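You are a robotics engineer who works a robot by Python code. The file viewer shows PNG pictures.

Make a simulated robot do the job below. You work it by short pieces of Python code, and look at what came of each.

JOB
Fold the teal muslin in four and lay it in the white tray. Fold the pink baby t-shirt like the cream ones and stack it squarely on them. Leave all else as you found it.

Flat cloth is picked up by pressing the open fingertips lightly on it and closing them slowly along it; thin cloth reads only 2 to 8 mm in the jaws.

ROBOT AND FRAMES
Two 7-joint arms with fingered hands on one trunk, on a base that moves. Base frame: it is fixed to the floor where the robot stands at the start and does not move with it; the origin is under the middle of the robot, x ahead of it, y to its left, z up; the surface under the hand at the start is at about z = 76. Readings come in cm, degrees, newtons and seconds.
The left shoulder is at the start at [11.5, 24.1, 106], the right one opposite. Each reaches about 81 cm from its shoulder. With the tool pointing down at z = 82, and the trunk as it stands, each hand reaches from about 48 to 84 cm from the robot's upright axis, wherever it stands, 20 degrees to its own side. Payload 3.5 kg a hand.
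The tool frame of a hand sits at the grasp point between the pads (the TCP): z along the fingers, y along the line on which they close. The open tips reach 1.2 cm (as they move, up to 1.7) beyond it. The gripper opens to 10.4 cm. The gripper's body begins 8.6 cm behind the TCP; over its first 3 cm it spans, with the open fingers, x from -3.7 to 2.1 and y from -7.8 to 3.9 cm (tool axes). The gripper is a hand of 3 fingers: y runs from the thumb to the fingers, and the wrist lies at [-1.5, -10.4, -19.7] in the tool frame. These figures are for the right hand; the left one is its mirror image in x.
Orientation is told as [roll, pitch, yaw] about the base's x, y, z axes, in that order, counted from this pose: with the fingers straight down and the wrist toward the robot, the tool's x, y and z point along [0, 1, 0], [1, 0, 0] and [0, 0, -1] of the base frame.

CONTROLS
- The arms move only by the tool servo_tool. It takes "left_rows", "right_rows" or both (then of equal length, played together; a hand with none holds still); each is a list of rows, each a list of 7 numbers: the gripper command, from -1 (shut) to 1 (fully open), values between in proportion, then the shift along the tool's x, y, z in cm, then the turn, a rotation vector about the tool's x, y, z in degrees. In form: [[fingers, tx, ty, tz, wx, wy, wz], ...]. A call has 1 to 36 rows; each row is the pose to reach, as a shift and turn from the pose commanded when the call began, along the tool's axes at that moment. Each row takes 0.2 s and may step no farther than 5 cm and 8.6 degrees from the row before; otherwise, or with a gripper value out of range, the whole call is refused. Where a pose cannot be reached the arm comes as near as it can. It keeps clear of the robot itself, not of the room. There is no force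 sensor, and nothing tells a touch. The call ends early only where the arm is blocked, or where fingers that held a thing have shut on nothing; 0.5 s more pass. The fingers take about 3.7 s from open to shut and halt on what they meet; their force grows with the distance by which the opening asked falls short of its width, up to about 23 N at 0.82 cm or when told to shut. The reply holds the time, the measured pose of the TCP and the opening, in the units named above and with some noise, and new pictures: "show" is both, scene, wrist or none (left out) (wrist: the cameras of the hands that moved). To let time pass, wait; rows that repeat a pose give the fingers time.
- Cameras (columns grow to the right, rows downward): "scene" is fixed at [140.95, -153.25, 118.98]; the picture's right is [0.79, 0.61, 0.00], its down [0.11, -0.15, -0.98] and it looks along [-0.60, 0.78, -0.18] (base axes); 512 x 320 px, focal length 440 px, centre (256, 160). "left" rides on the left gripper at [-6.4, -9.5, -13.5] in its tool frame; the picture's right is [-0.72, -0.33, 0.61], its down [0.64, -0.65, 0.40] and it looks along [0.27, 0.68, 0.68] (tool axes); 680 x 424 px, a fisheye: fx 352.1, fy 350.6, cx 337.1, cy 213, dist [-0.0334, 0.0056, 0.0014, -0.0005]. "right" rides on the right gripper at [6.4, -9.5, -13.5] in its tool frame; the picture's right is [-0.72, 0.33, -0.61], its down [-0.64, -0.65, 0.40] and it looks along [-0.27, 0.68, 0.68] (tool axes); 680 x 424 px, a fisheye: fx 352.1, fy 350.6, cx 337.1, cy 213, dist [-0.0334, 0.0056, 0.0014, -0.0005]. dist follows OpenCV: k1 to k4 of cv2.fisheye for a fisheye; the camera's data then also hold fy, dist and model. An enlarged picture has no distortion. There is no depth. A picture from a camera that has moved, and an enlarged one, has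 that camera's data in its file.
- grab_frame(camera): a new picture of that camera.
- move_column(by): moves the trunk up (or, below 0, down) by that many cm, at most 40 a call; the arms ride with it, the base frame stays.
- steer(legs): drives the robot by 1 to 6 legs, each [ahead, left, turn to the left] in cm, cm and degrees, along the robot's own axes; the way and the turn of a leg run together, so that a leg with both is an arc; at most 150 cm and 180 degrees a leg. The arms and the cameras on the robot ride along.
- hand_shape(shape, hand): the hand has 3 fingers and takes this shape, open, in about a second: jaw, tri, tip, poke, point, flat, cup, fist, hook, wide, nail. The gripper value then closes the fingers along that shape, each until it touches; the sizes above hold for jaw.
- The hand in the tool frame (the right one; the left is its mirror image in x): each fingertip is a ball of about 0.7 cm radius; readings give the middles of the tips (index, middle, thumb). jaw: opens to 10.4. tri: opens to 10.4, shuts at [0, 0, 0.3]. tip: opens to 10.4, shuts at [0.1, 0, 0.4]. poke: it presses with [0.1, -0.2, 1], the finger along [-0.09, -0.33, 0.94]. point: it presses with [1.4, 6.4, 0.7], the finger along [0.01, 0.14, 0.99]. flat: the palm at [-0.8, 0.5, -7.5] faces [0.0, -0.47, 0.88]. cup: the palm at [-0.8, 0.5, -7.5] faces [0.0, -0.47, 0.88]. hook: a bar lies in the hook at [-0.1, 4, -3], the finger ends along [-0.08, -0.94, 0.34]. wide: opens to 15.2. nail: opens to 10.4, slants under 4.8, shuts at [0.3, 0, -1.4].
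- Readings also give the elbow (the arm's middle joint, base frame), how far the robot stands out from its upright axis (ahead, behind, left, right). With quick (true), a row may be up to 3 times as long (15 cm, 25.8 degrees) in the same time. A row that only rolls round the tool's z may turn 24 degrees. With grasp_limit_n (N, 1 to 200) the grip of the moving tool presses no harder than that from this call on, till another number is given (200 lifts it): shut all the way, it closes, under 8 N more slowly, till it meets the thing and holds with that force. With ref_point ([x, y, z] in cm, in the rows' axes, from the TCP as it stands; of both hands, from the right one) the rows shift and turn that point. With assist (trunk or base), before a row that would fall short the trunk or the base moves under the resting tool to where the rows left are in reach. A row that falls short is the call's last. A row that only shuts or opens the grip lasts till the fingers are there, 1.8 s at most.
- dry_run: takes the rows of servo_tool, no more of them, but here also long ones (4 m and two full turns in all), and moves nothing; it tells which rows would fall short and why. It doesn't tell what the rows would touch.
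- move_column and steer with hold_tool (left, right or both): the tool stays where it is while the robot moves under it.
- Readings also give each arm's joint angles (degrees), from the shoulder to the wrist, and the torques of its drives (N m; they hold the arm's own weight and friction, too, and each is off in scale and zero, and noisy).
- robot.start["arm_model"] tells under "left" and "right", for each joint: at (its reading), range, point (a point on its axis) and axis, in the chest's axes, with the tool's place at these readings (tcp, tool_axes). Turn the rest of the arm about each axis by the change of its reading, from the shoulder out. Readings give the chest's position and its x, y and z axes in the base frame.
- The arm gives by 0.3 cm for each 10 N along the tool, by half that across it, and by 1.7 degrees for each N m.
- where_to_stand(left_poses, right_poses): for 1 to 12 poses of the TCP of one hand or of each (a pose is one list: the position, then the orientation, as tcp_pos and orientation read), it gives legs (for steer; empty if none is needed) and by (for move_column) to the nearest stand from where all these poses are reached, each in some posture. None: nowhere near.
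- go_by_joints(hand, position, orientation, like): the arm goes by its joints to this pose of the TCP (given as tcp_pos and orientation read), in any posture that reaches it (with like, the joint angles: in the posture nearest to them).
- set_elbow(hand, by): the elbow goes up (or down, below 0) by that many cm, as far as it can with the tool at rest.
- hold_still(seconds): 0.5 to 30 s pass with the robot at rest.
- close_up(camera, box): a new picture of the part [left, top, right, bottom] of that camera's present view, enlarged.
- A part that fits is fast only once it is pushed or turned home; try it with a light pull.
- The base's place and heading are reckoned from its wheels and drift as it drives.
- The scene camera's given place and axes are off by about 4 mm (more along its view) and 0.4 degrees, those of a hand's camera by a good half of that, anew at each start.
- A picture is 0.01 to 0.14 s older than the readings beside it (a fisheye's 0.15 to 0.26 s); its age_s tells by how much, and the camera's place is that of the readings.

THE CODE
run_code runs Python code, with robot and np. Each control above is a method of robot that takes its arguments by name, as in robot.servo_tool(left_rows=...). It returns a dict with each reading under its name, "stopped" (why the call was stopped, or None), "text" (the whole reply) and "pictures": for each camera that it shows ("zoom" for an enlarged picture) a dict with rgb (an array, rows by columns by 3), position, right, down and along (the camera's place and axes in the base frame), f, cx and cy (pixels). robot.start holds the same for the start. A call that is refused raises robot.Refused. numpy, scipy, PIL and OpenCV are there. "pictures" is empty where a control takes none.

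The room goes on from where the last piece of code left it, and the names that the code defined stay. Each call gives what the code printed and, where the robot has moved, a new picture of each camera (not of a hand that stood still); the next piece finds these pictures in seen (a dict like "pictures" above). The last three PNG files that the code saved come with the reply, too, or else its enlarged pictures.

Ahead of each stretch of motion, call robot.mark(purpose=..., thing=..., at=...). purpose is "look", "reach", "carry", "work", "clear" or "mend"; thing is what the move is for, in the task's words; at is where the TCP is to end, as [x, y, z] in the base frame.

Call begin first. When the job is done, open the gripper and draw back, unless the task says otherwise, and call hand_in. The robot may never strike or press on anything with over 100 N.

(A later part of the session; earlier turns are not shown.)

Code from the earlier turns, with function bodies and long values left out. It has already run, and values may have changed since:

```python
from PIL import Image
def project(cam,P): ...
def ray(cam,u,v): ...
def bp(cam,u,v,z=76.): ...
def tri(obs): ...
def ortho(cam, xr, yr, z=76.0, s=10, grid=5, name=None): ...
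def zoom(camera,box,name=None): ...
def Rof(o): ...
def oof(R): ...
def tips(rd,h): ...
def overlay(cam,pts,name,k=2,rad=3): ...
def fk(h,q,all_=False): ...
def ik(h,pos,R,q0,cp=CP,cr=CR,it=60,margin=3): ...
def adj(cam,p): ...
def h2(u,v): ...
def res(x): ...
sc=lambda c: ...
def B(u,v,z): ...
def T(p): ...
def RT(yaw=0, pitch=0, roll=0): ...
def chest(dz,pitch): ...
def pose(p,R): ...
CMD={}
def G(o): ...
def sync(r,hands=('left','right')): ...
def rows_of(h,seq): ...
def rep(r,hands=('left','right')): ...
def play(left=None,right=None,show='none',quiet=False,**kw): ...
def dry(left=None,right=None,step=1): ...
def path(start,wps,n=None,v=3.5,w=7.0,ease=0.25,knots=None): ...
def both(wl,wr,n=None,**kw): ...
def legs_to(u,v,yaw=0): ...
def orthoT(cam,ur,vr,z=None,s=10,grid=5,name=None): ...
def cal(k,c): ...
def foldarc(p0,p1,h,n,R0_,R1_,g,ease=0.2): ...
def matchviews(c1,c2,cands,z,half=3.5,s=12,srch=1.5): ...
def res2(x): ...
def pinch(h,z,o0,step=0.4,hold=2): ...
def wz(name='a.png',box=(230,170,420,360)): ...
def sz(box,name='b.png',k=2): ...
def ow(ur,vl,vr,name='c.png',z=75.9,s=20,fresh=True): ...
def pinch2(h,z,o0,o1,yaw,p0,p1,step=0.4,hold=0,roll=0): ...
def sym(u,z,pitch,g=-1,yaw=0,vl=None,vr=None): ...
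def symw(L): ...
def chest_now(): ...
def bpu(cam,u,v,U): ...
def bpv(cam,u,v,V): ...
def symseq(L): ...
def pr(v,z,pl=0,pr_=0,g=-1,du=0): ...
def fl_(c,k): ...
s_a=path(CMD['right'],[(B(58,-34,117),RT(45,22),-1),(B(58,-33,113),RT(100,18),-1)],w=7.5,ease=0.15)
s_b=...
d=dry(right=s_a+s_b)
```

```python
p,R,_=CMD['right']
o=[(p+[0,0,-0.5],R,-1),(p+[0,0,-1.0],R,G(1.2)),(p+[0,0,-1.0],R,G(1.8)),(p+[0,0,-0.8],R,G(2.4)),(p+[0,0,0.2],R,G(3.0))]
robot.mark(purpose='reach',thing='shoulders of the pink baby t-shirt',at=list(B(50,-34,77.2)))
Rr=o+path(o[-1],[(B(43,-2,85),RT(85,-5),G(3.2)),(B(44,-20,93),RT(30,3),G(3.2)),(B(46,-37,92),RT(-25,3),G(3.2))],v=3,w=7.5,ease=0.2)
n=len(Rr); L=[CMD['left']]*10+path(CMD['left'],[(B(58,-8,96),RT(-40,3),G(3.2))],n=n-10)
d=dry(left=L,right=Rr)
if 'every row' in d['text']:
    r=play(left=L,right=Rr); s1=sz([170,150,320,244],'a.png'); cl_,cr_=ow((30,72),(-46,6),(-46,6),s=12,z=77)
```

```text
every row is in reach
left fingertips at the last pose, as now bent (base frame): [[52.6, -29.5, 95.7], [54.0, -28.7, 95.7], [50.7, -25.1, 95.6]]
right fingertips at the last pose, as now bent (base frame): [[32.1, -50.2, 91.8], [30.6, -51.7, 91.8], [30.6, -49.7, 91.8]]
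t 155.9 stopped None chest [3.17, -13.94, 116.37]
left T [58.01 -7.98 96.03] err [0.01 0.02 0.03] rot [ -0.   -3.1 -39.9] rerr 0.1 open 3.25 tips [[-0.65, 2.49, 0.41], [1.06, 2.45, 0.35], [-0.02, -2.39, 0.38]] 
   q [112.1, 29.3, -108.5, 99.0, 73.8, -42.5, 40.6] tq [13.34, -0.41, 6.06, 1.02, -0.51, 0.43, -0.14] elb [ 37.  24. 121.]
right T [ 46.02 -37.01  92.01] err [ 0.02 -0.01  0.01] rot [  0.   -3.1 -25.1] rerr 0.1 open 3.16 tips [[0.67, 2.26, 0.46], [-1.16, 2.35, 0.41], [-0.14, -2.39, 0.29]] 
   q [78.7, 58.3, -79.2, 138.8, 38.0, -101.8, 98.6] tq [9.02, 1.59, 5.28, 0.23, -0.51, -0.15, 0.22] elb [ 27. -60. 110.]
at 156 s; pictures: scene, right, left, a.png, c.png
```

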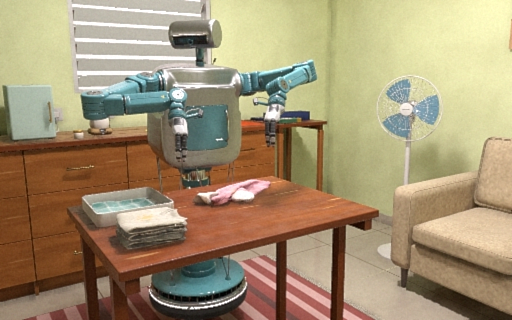

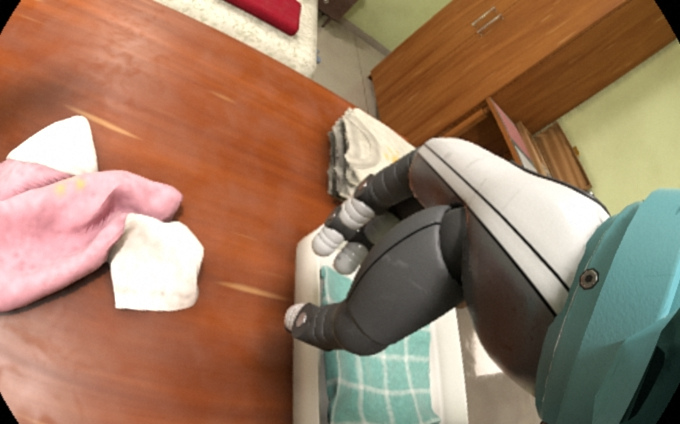

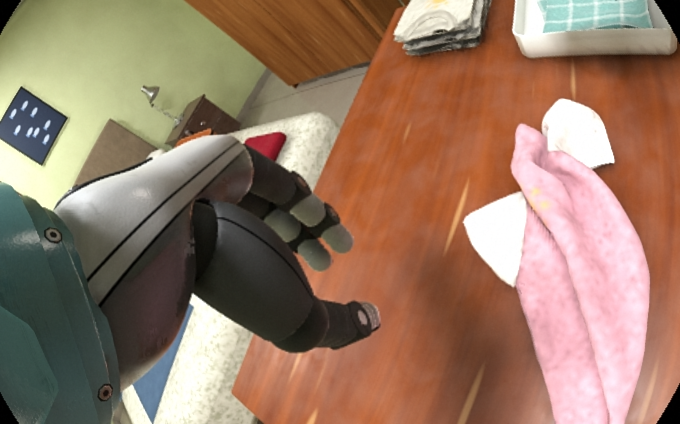

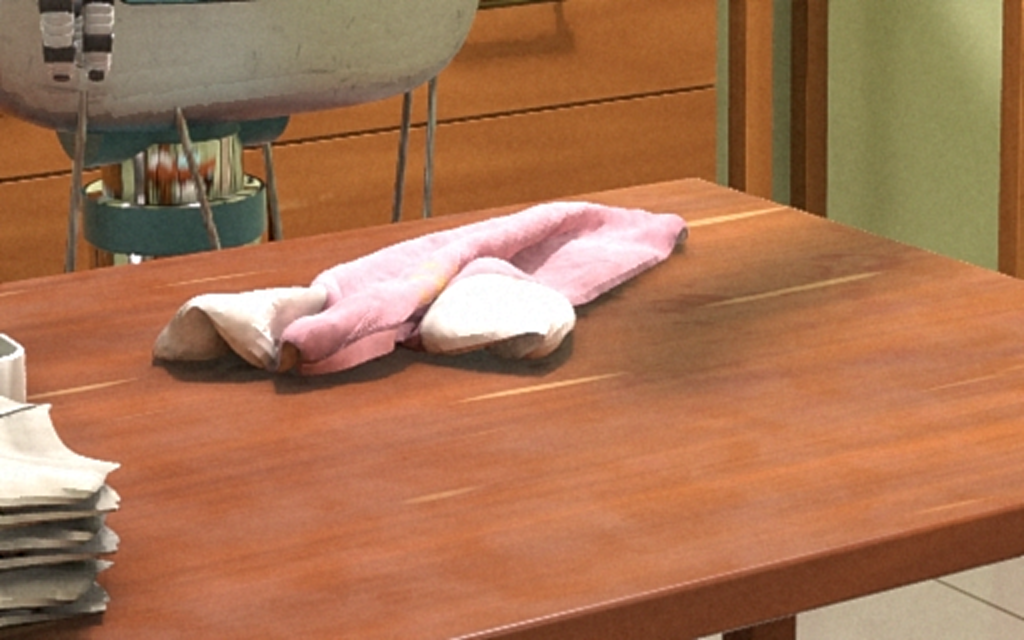

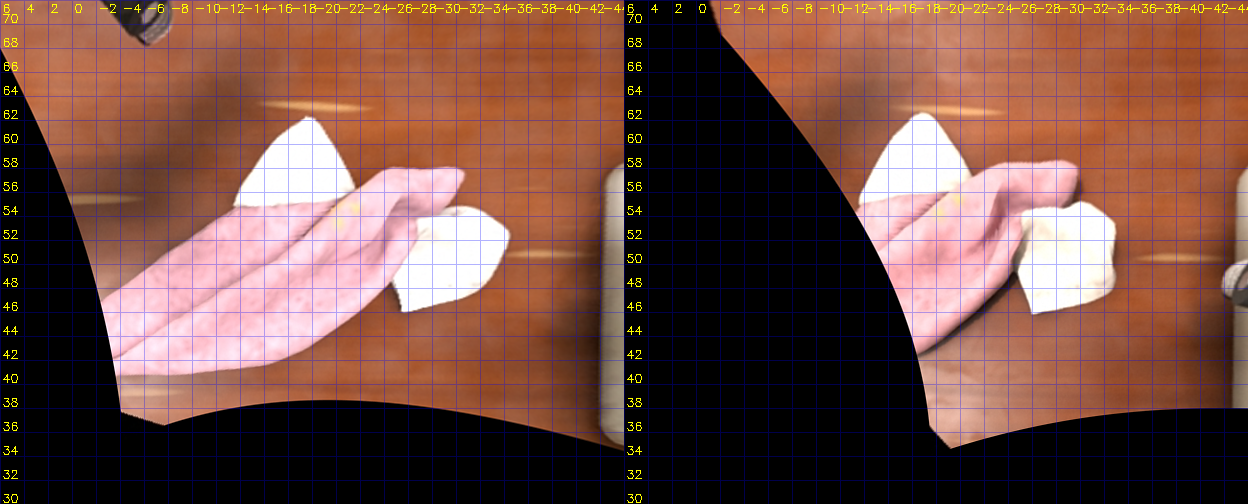

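```python
x1=zoom('right',[0,100,220,320]); x2=zoom('left',[450,85,650,300]); Image.fromarray(np.hstack([x1['rgb'],x2['rgb']])).save('a.png')
s2=sz([188,178,262,214],'b.png')
a=orthoT(cal('left',x2),(42,66),(-40,-10),z=77.3,s=22,grid=2); b=orthoT(cal('right',x1),(42,66),(-40,-10),z=77.3,s=22,grid=2); Image.fromarray(np.hstack([a,b])).save('c.png')
```

```text
at 156 s; pictures: a.png, b.png, c.png
```

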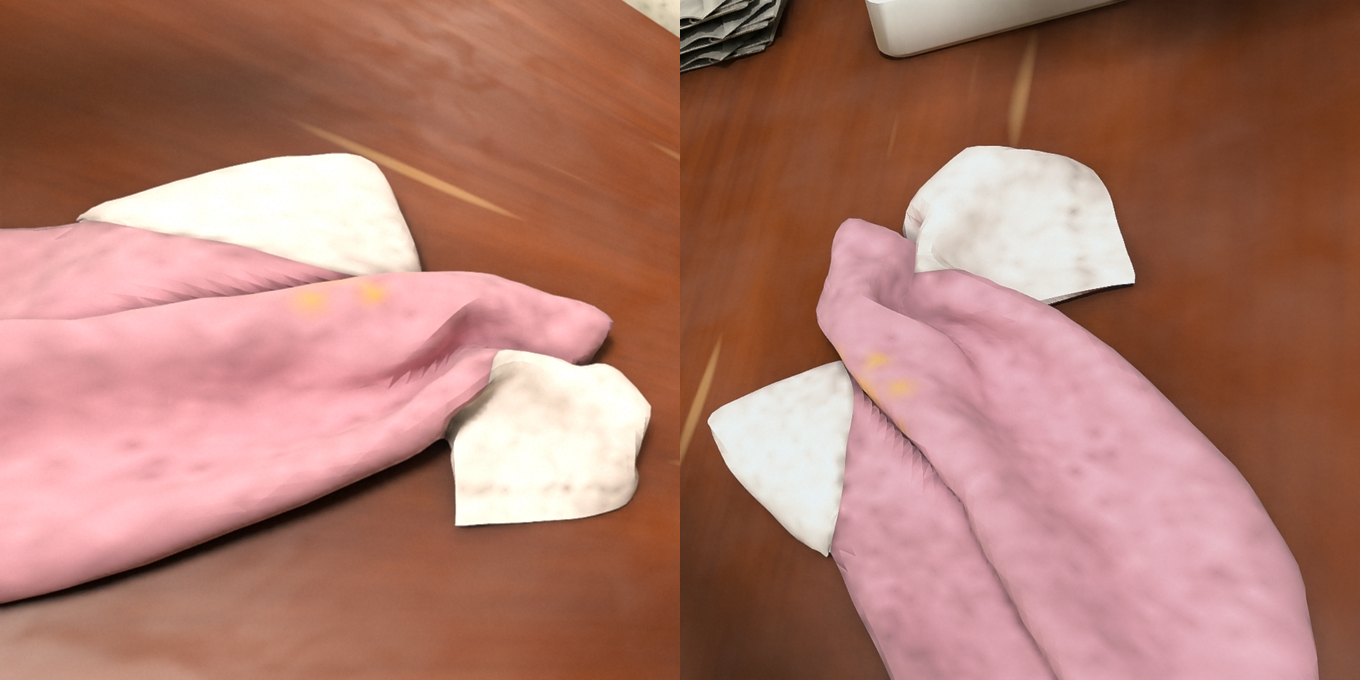

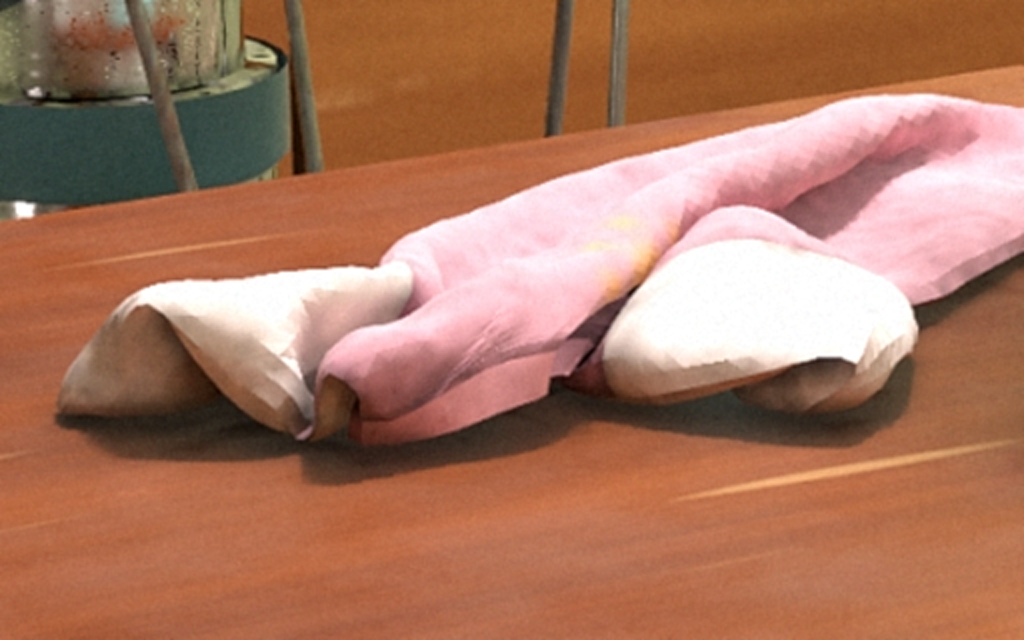

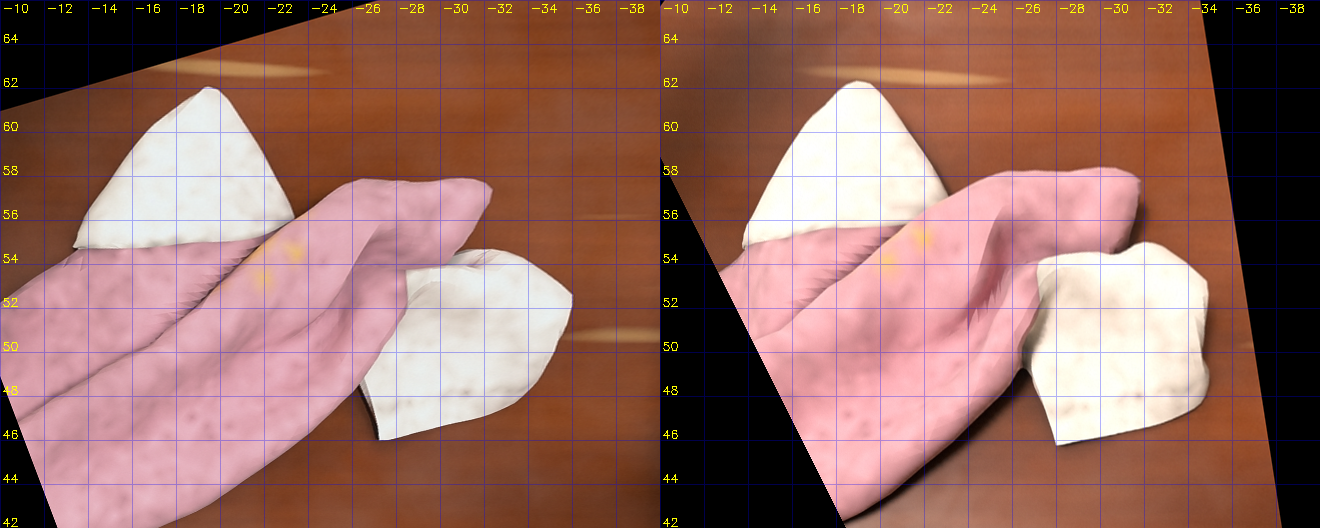

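```python
wl=[(B(57.2,-21.1,83),RT(-66,0),G(3.0)),(B(57.2,-21.1,77.05),RT(-66,-1),G(3.0))]
wr=[(B(53.2,-32.4,83),RT(-33,0),G(3.4)),(B(53.2,-32.4,77.05),RT(-33,-1),G(3.4))]
m=both(wl,wr,n=14,knots=[2,1.3]); d=dry(**m)
if 'every row' in d['text']:
    r=play(**m); _=wz(box=(200,150,420,370)); s2=sz([188,170,262,214],'b.png')
```

```text
every row is in reach
left fingertips at the last pose, as now bent (base frame): [[46.2, -41.6, 76.6], [47.9, -41.5, 76.6], [46.5, -36.8, 76.8]]
right fingertips at the last pose, as now bent (base frame): [[40.9, -50.0, 76.6], [39.6, -51.0, 76.6], [37.5, -46.7, 76.8]]
t 159.2 stopped None chest [3.11, -13.91, 116.39]
left T [ 57.16 -21.1   77.26] err [-0.04  0.    0.21] rot [  0.1   1.2 -65.8] rerr 0.3 open 3.07 tips [[-0.55, 2.32, 0.4], [1.07, 2.31, 0.41], [0.04, -2.24, 0.25]] 
   q [84.0, 0.2, -105.1, 56.0, 92.4, -33.8, -11.8] tq [13.39, -1.63, 3.33, 2.31, -0.16, -0.05, -0.12] elb [ 39.   9. 107.]
right T [ 53.21 -32.37  77.19] err [0.01 0.03 0.14] rot [  0.2   1.1 -33. ] rerr 0.2 open 3.41 tips [[0.58, 2.36, 0.38], [-1.04, 2.38, 0.4], [-0.03, -2.54, 0.29]] 
   q [68.6, 38.4, -87.7, 104.8, 27.0, -88.5, 105.1] tq [10.21, 2.11, 4.6, 1.09, -0.21, -0.02, 0.16] elb [ 32. -53. 103.]
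at 159 s; pictures: scene, right, left, a.png, b.png
```

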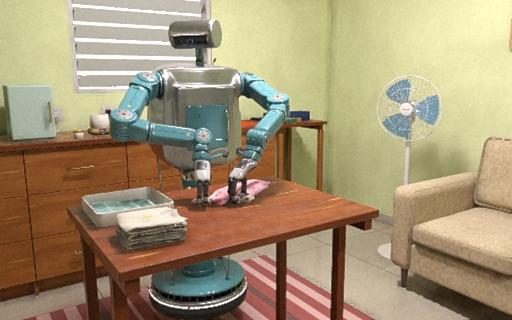

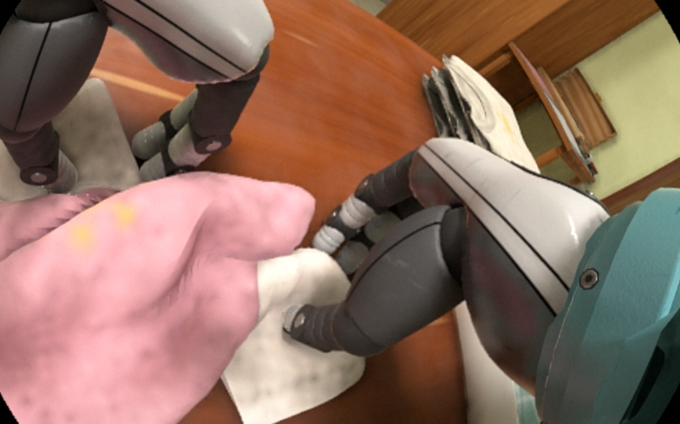

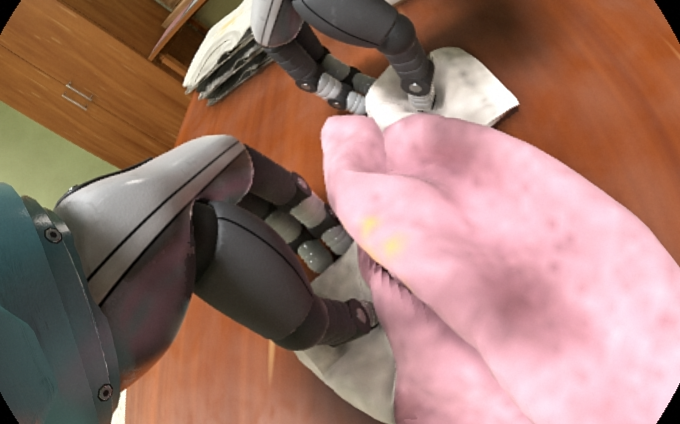

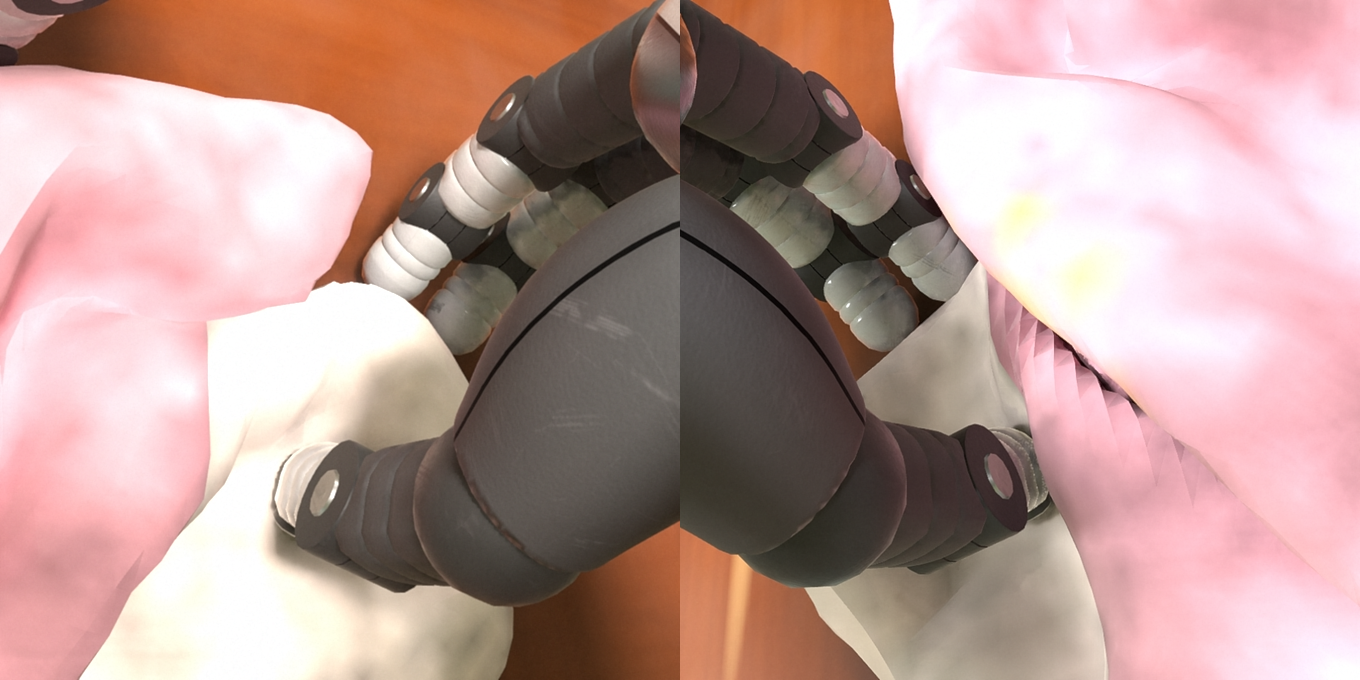

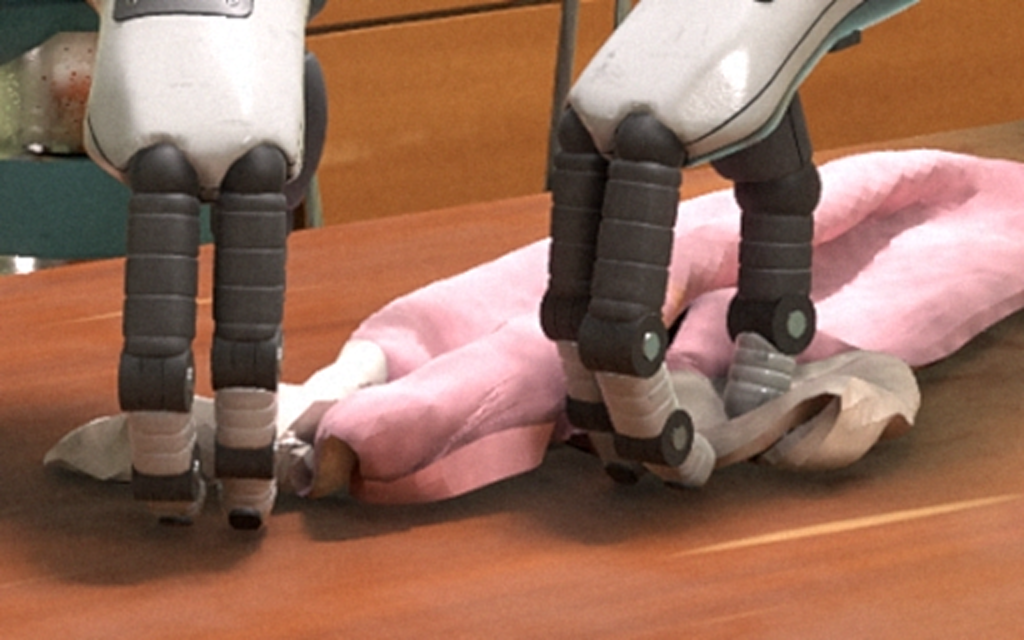

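```python
r=play(left=pinch2('left',76.95,3.2,0,-66,0,3,hold=2),right=pinch2('right',76.95,3.4,0,-33,0,3,hold=1)); _=wz(box=(200,150,420,370)); s2=sz([188,170,262,214],'b.png')
```

```text
t 161.8 stopped None chest [3.12, -13.92, 116.32]
left T [ 57.11 -21.19  77.17] err [-0.09 -0.09  0.22] rot [ -0.3  -2.8 -66.1] rerr 0.4 open 0.56 tips [[-0.17, 1.07, 0.4], [1.1, 0.83, 0.32], [-0.01, -0.64, 0.14]] 
   q [83.8, 2.7, -106.0, 59.2, 93.3, -28.5, -12.5] tq [12.79, -0.62, 3.22, 1.66, -0.35, -0.05, -0.24] elb [ 39.  11. 107.]
right T [ 53.17 -32.36  77.03] err [-0.03  0.04  0.08] rot [  0.1  -3.  -33.1] rerr 0.1 open 0.84 tips [[0.59, 1.08, 0.27], [-1.02, 0.77, 0.25], [0.13, -0.36, 0.07]] 
   q [67.9, 37.6, -89.2, 106.0, 21.9, -90.8, 107.5] tq [11.14, 1.82, 4.77, 1.47, -0.21, 0.0, 0.16] elb [ 32. -52. 103.]
at 162 s; pictures: scene, right, left, a.png, b.png
```

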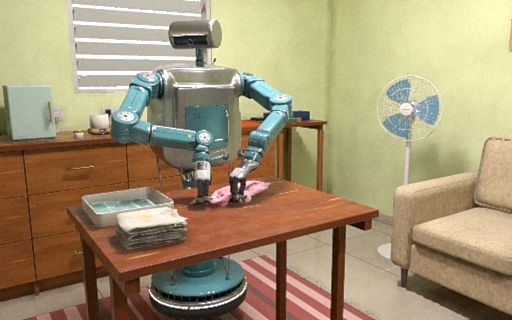

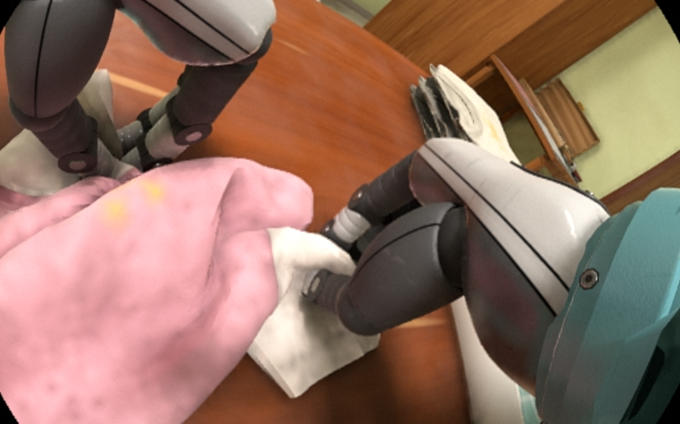

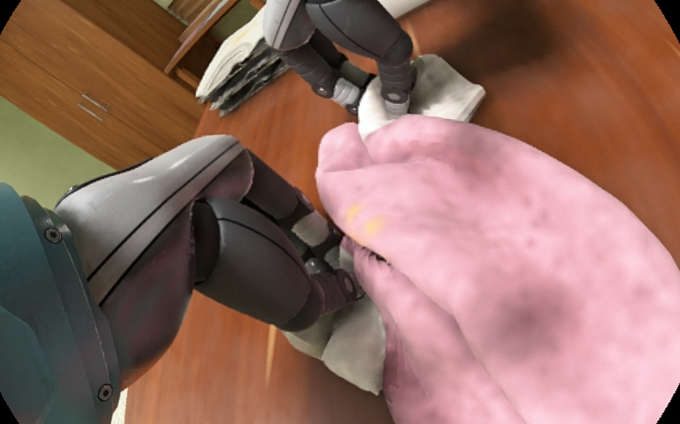

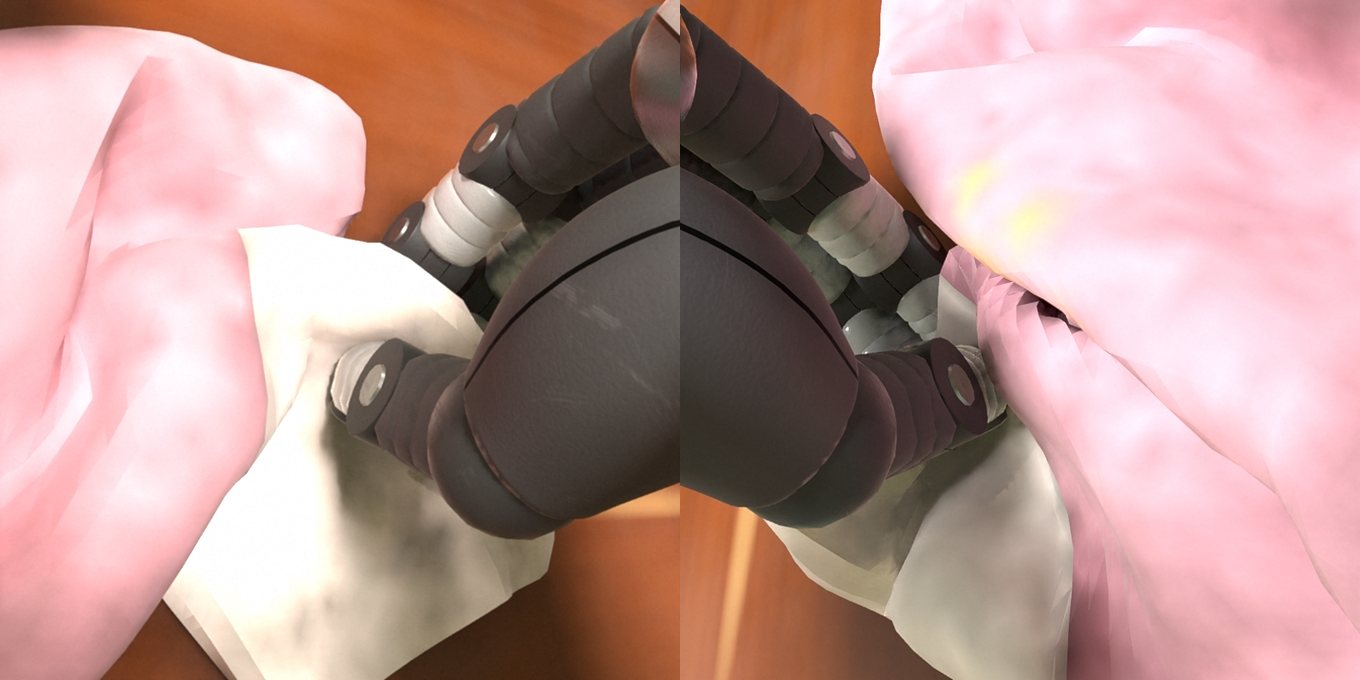

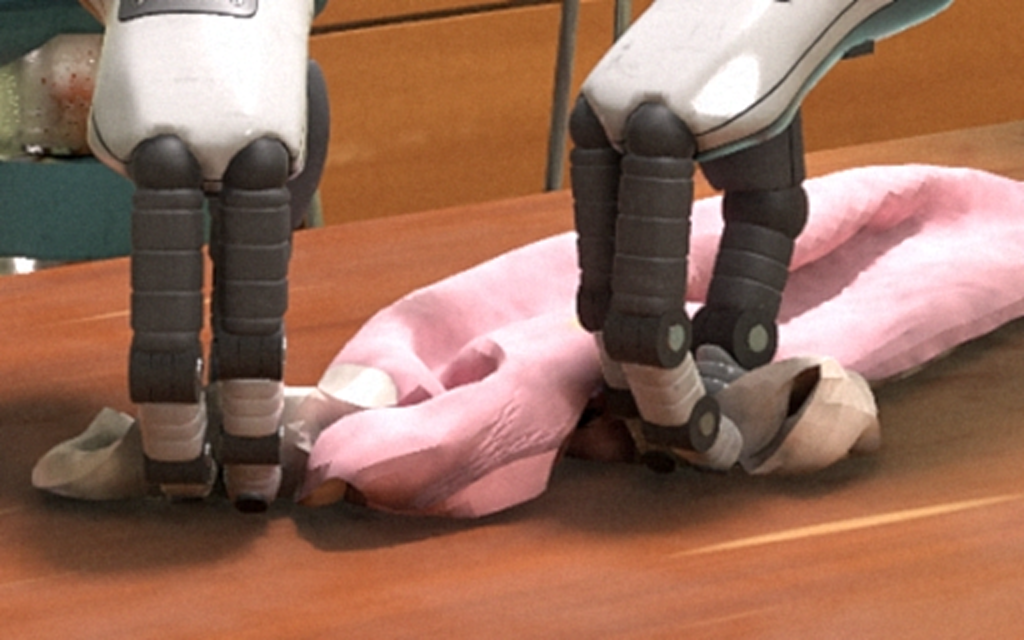

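```python
robot.mark(purpose='work',thing='pink baby t-shirt: hold it up by the shoulders and lay it face down',at=list(B(64,-26,112)))
wl=[(B(57.8,-19,83),RT(-58,5),-1),(B(61,-9.5,96),RT(-25,14),-1),(B(64,-4.5,111),RT(-8,24),-1)]
wr=[(B(54,-32,83),RT(-26,5),-1),(B(59.5,-28.5,96),RT(-5,14),-1),(B(64,-25.5,111),RT(8,24),-1)]
m=both(wl,wr,n=24,knots=[1,2.3,2.3]); d=dry(**m)
if 'every row' in d['text']:
    r=play(**m); s1=sz([160,85,350,225],'a.png')
```

```text
every row is in reach
left fingertips at the last pose, as now bent (base frame): [[59.6, -26.6, 111.0], [60.0, -25.3, 111.1], [58.2, -25.7, 110.7]]
right fingertips at the last pose, as now bent (base frame): [[52.8, -45.3, 111.2], [52.2, -46.8, 111.2], [51.3, -45.5, 110.9]]
t 167.0 stopped None chest [3.16, -13.94, 116.4]
left T [ 64.    -4.52 111.  ] err [ 0.   -0.02  0.  ] rot [  0.  -23.7  -8.1] rerr 0.3 open 0.53 tips [[-0.17, 1.07, 0.4], [1.1, 0.83, 0.32], [0.04, -0.5, 0.08]] 
   q [115.3, 31.2, -93.2, 104.1, 46.7, -68.9, 75.5] tq [13.33, 0.23, 6.01, 0.88, -0.95, 0.06, -0.1] elb [ 36.  25. 123.]
right T [ 63.96 -25.48 111.03] err [-0.04  0.02  0.03] rot [  0.1 -24.1   7.6] rerr 0.4 open 0.47 tips [[0.2, 1.12, 0.37], [-1.11, 0.62, 0.23], [-0.11, -0.31, 0.07]] 
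   q [101.1, 40.2, -75.4, 108.3, 43.1, -73.4, 62.5] tq [13.75, -0.36, 6.72, -1.05, -0.6, 0.4, 0.22] elb [ 34. -53. 117.]
at 167 s; pictures: scene, right, left, a.png
```

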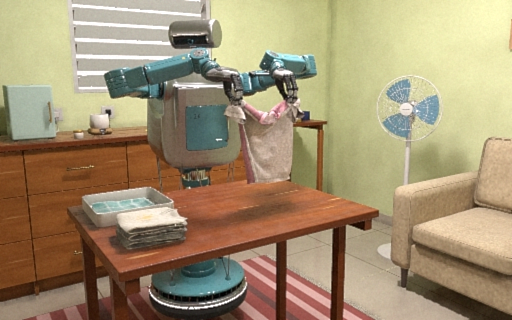

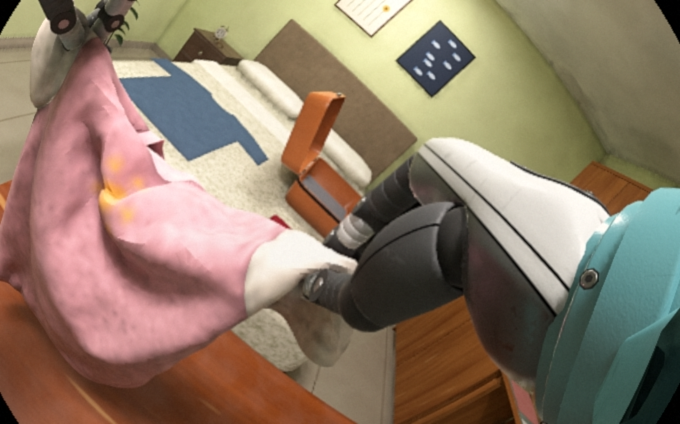

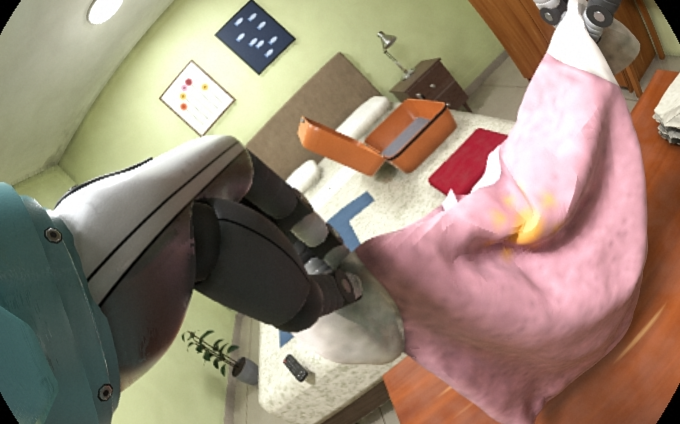

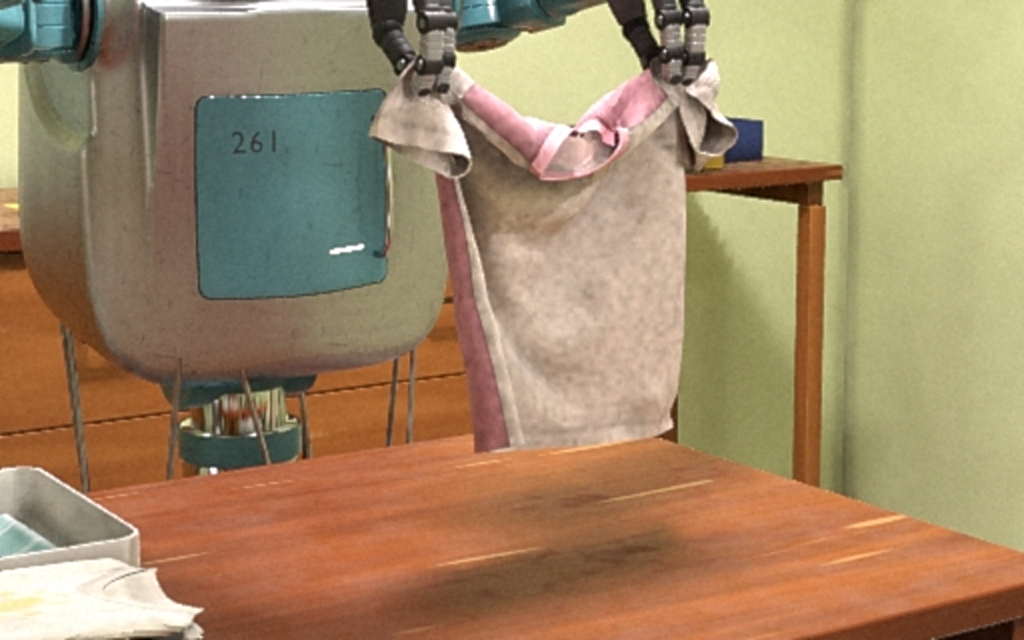

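```python
m=both([(B(64,-2.2,109),RT(-5,22),-1)],[(B(64,-27.7,109),RT(5,22),-1)],n=6)
r=play(**m); s1=sz([190,90,320,205],'a.png')
```

```text
t 171.3 stopped None chest [3.15, -13.94, 116.4]
left T [ 63.96  -2.18 108.98] err [-0.04  0.02 -0.02] rot [  0.1 -22.1  -5. ] rerr 0.1 open 0.53 tips [[-0.17, 1.07, 0.4], [1.1, 0.83, 0.32], [0.04, -0.5, 0.08]] 
   q [113.6, 33.6, -94.0, 105.6, 45.6, -70.5, 76.9] tq [13.29, -1.06, 5.99, 1.02, -0.89, -0.04, -0.11] elb [ 36.  26. 122.]
right T [ 63.98 -27.69 108.98] err [-0.02  0.01 -0.02] rot [ -0.1 -21.9   5.1] rerr 0.2 open 0.47 tips [[0.2, 1.12, 0.37], [-1.07, 0.73, 0.22], [-0.11, -0.31, 0.07]] 
   q [99.3, 42.3, -75.8, 108.5, 42.9, -74.1, 62.8] tq [12.75, 0.76, 6.25, -0.74, -0.68, 0.34, 0.24] elb [ 34. -54. 117.]
at 171 s; pictures: scene, right, left, a.png
```

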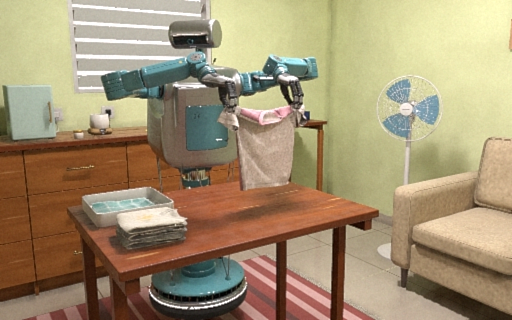

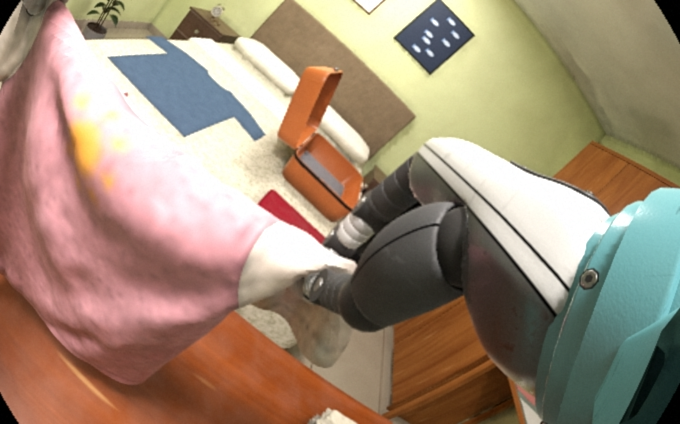

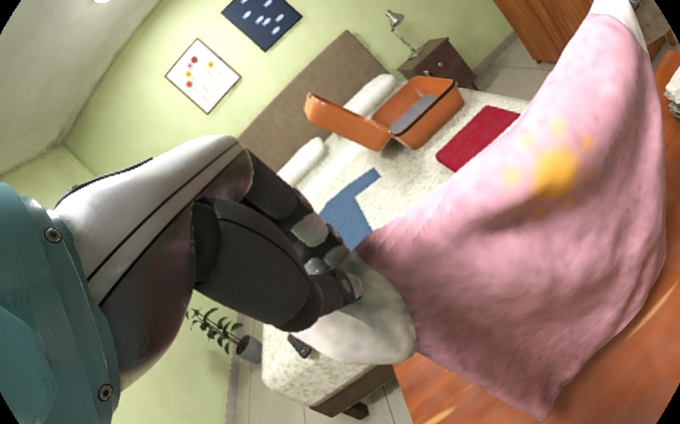

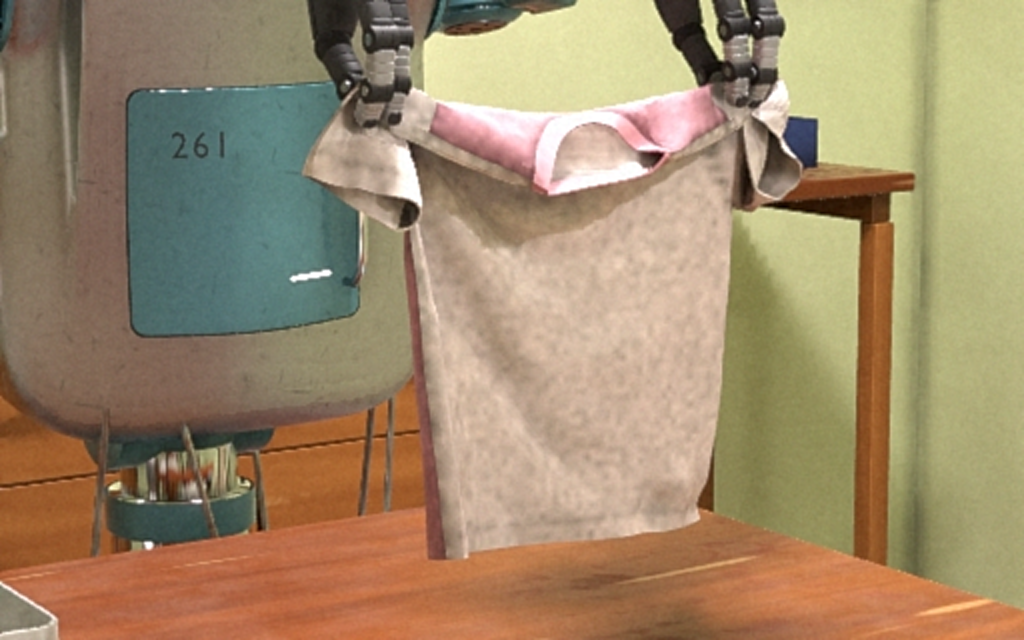

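```python
VL,VR=-1.85,-28.05
m=both(*symw([sym(68.5,105,22,yaw=4),sym(66,102,22,yaw=4),sym(54,90,28,yaw=3),sym(44,80.6,42,yaw=2),sym(39.5,78.2,48,yaw=2)]),v=2.1); print(len(m['left'])); d=dry(**m)
if 'every row' in d['text']:
    r=play(**m); s1=sz([175,150,325,244],'a.png')
```

```text
34
every row is in reach
left fingertips at the last pose, as now bent (base frame): [[37.3, -15.6, 78.7], [37.6, -14.4, 78.6], [36.3, -14.9, 77.8]]
right fingertips at the last pose, as now bent (base frame): [[28.7, -39.9, 78.8], [27.9, -41.0, 78.6], [27.5, -39.8, 77.9]]
t 180.1 stopped None chest [3.15, -13.93, 116.38]
left T [39.45 -1.82 78.21] err [-0.05  0.03  0.01] rot [ -0.1 -47.8  -1.8] rerr 0.2 open 0.53 tips [[-0.17, 1.07, 0.4], [1.1, 0.83, 0.32], [0.04, -0.5, 0.08]] 
   q [41.3, 33.4, -110.4, 116.9, -62.2, -99.6, 104.8] tq [5.37, 1.93, 2.44, 5.83, -1.06, -0.45, -0.17] elb [23. 26. 93.]
right T [ 39.41 -27.99  78.18] err [-0.09  0.06 -0.02] rot [ -0.1 -47.7   2.2] rerr 0.3 open 0.47 tips [[0.2, 1.12, 0.37], [-1.11, 0.6, 0.26], [-0.11, -0.31, 0.07]] 
   q [41.1, 44.8, -110.6, 120.4, -65.4, -94.7, 110.3] tq [5.14, 2.63, 2.54, 2.82, -0.84, -0.51, 0.26] elb [ 21. -55.  96.]
at 180 s; pictures: scene, right, left, a.png
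```

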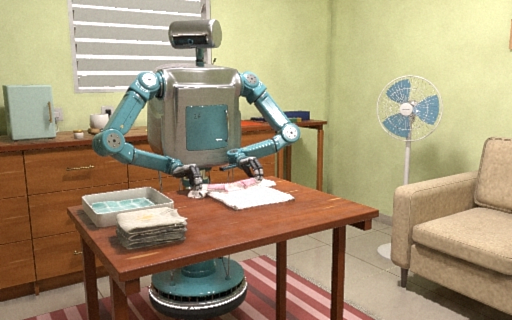

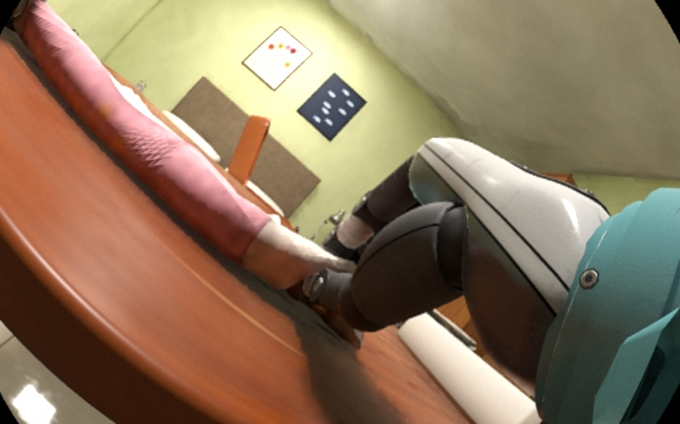

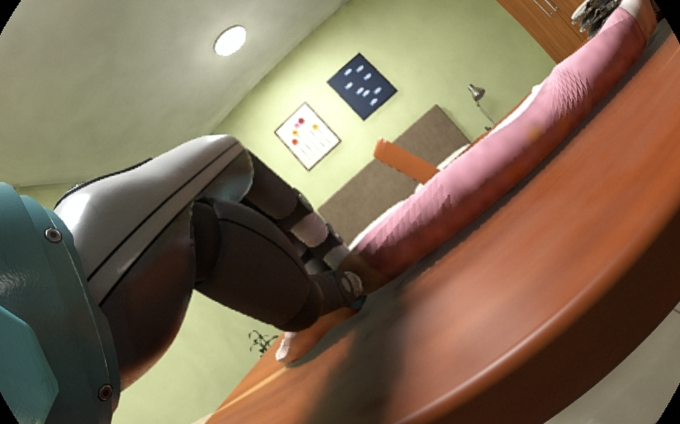

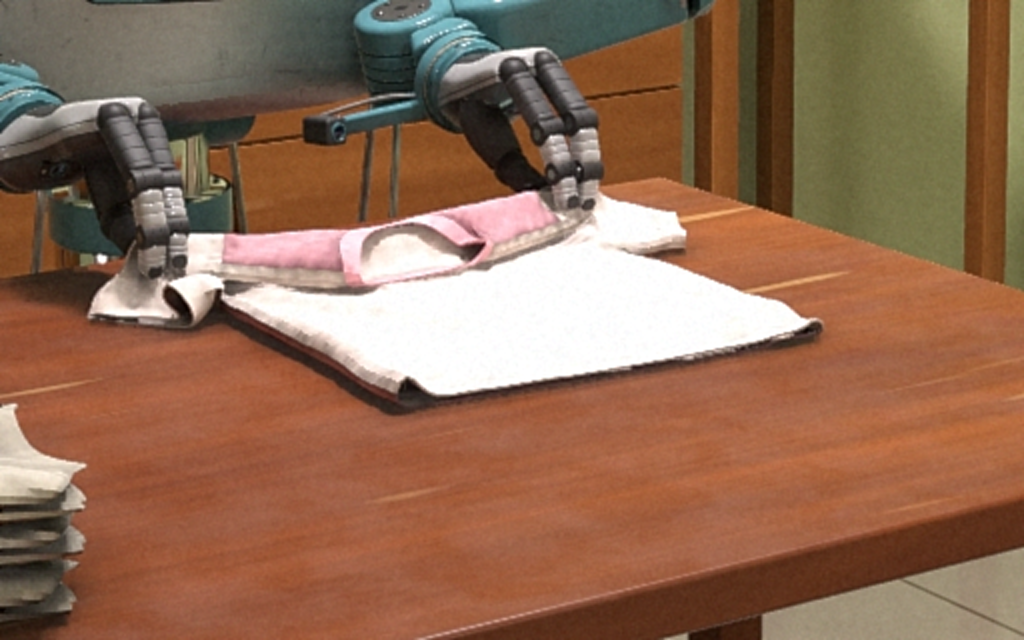

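```python
o=symseq([sym(39.2,78.3,47,G(1.0),2),sym(39.0,78.5,47,G(1.6),2),sym(38.7,78.8,46,G(2.2),2),sym(38.3,79.2,45,G(2.8),2),sym(37.9,80.0,42,G(3.0),2)])
w=symw([sym(38.5,84,25,G(3.2),5),sym(43,90,8,G(3.2),10)])
L=o['left']+path(o['left'][-1],w[0],n=10); Rr=o['right']+path(o['right'][-1],w[1],n=10); d=dry(left=L,right=Rr)
robot.mark(purpose='clear',thing='pink baby t-shirt',at=list(B(43,VR,90)))
if 'every row' in d['text']:
    r=play(left=L,right=Rr); s1=sz([175,150,325,244],'a.png'); cl_,cr_=ow((30,72),(-40,12),(-40,12),s=12,z=76.6)
```

```text
left hand would fall short: row 9, 10, 11, 12, 13, 14 (row 9: the arm would meet the robot's body; short by 1.3 cm and 5.0 degrees; another posture of the arm reaches the last pose; with assist the robot looks for a place from which the rows are in reach)
right hand would fall short: row 10, 11, 12, 13, 14, 15 (row 10: joint 4 at its end (1 is at the shoulder); short by 1.0 cm and 4.0 degrees; the last pose is in reach with the trunk moved by 5.0 cm; with assist the robot looks for a place from which the rows are in reach)
left fingertips at the last pose, as now bent (base frame): [[40.6, -17.0, 89.8], [41.1, -15.8, 89.8], [39.4, -16.0, 89.8]]
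right fingertips at the last pose, as now bent (base frame): [[32.1, -40.9, 89.8], [31.4, -42.1, 89.9], [30.7, -41.0, 89.9]]
at 184 s; pictures: scene
```

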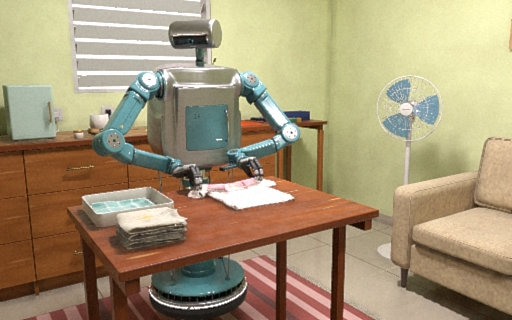

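```python
w=symw([sym(39.5,83,33,G(3.2),22),sym(45,90,8,G(3.2),40)])
L=o['left']+path(o['left'][-1],w[0],n=12); Rr=o['right']+path(o['right'][-1],w[1],n=12); d=dry(left=L,right=Rr)
if 'every row' in d['text']:
    r=play(left=L,right=Rr); s1=sz([175,150,325,244],'a.png'); cl_,cr_=ow((30,72),(-40,12),(-40,12),s=12,z=76.6)
```

```text
every row is in reach
left fingertips at the last pose, as now bent (base frame): [[42.1, -18.0, 89.8], [43.1, -17.1, 89.8], [41.5, -16.5, 89.8]]
right fingertips at the last pose, as now bent (base frame): [[33.9, -41.0, 89.8], [33.8, -42.4, 89.9], [32.6, -41.8, 89.9]]
t 189.0 stopped None chest [3.15, -13.94, 116.42]
left T [44.97 -1.83 90.03] err [-0.03  0.02  0.03] rot [  0.1  -7.9 -40.1] rerr 0.2 open 3.1 tips [[-0.61, 2.27, 0.37], [1.14, 2.27, 0.4], [0.08, -2.44, 0.25]] 
   q [96.7, 52.8, -105.7, 134.6, 36.7, -50.0, 61.4] tq [9.32, -0.25, 5.21, 3.26, -0.62, 0.04, -0.12] elb [ 30.  34. 114.]
right T [ 44.98 -28.    90.04] err [-0.02  0.05  0.04] rot [ 0.1 -8.  39.9] rerr 0.1 open 3.04 tips [[0.63, 2.31, 0.51], [-1.05, 2.29, 0.35], [0.01, -2.4, 0.29]] 
   q [103.5, 64.3, -113.6, 135.2, 41.3, -40.3, 52.7] tq [9.03, 0.24, 5.31, 0.16, -0.15, 0.53, 0.15] elb [ 25. -62. 116.]
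at 189 s; pictures: scene, right, left, a.png, c.png
```

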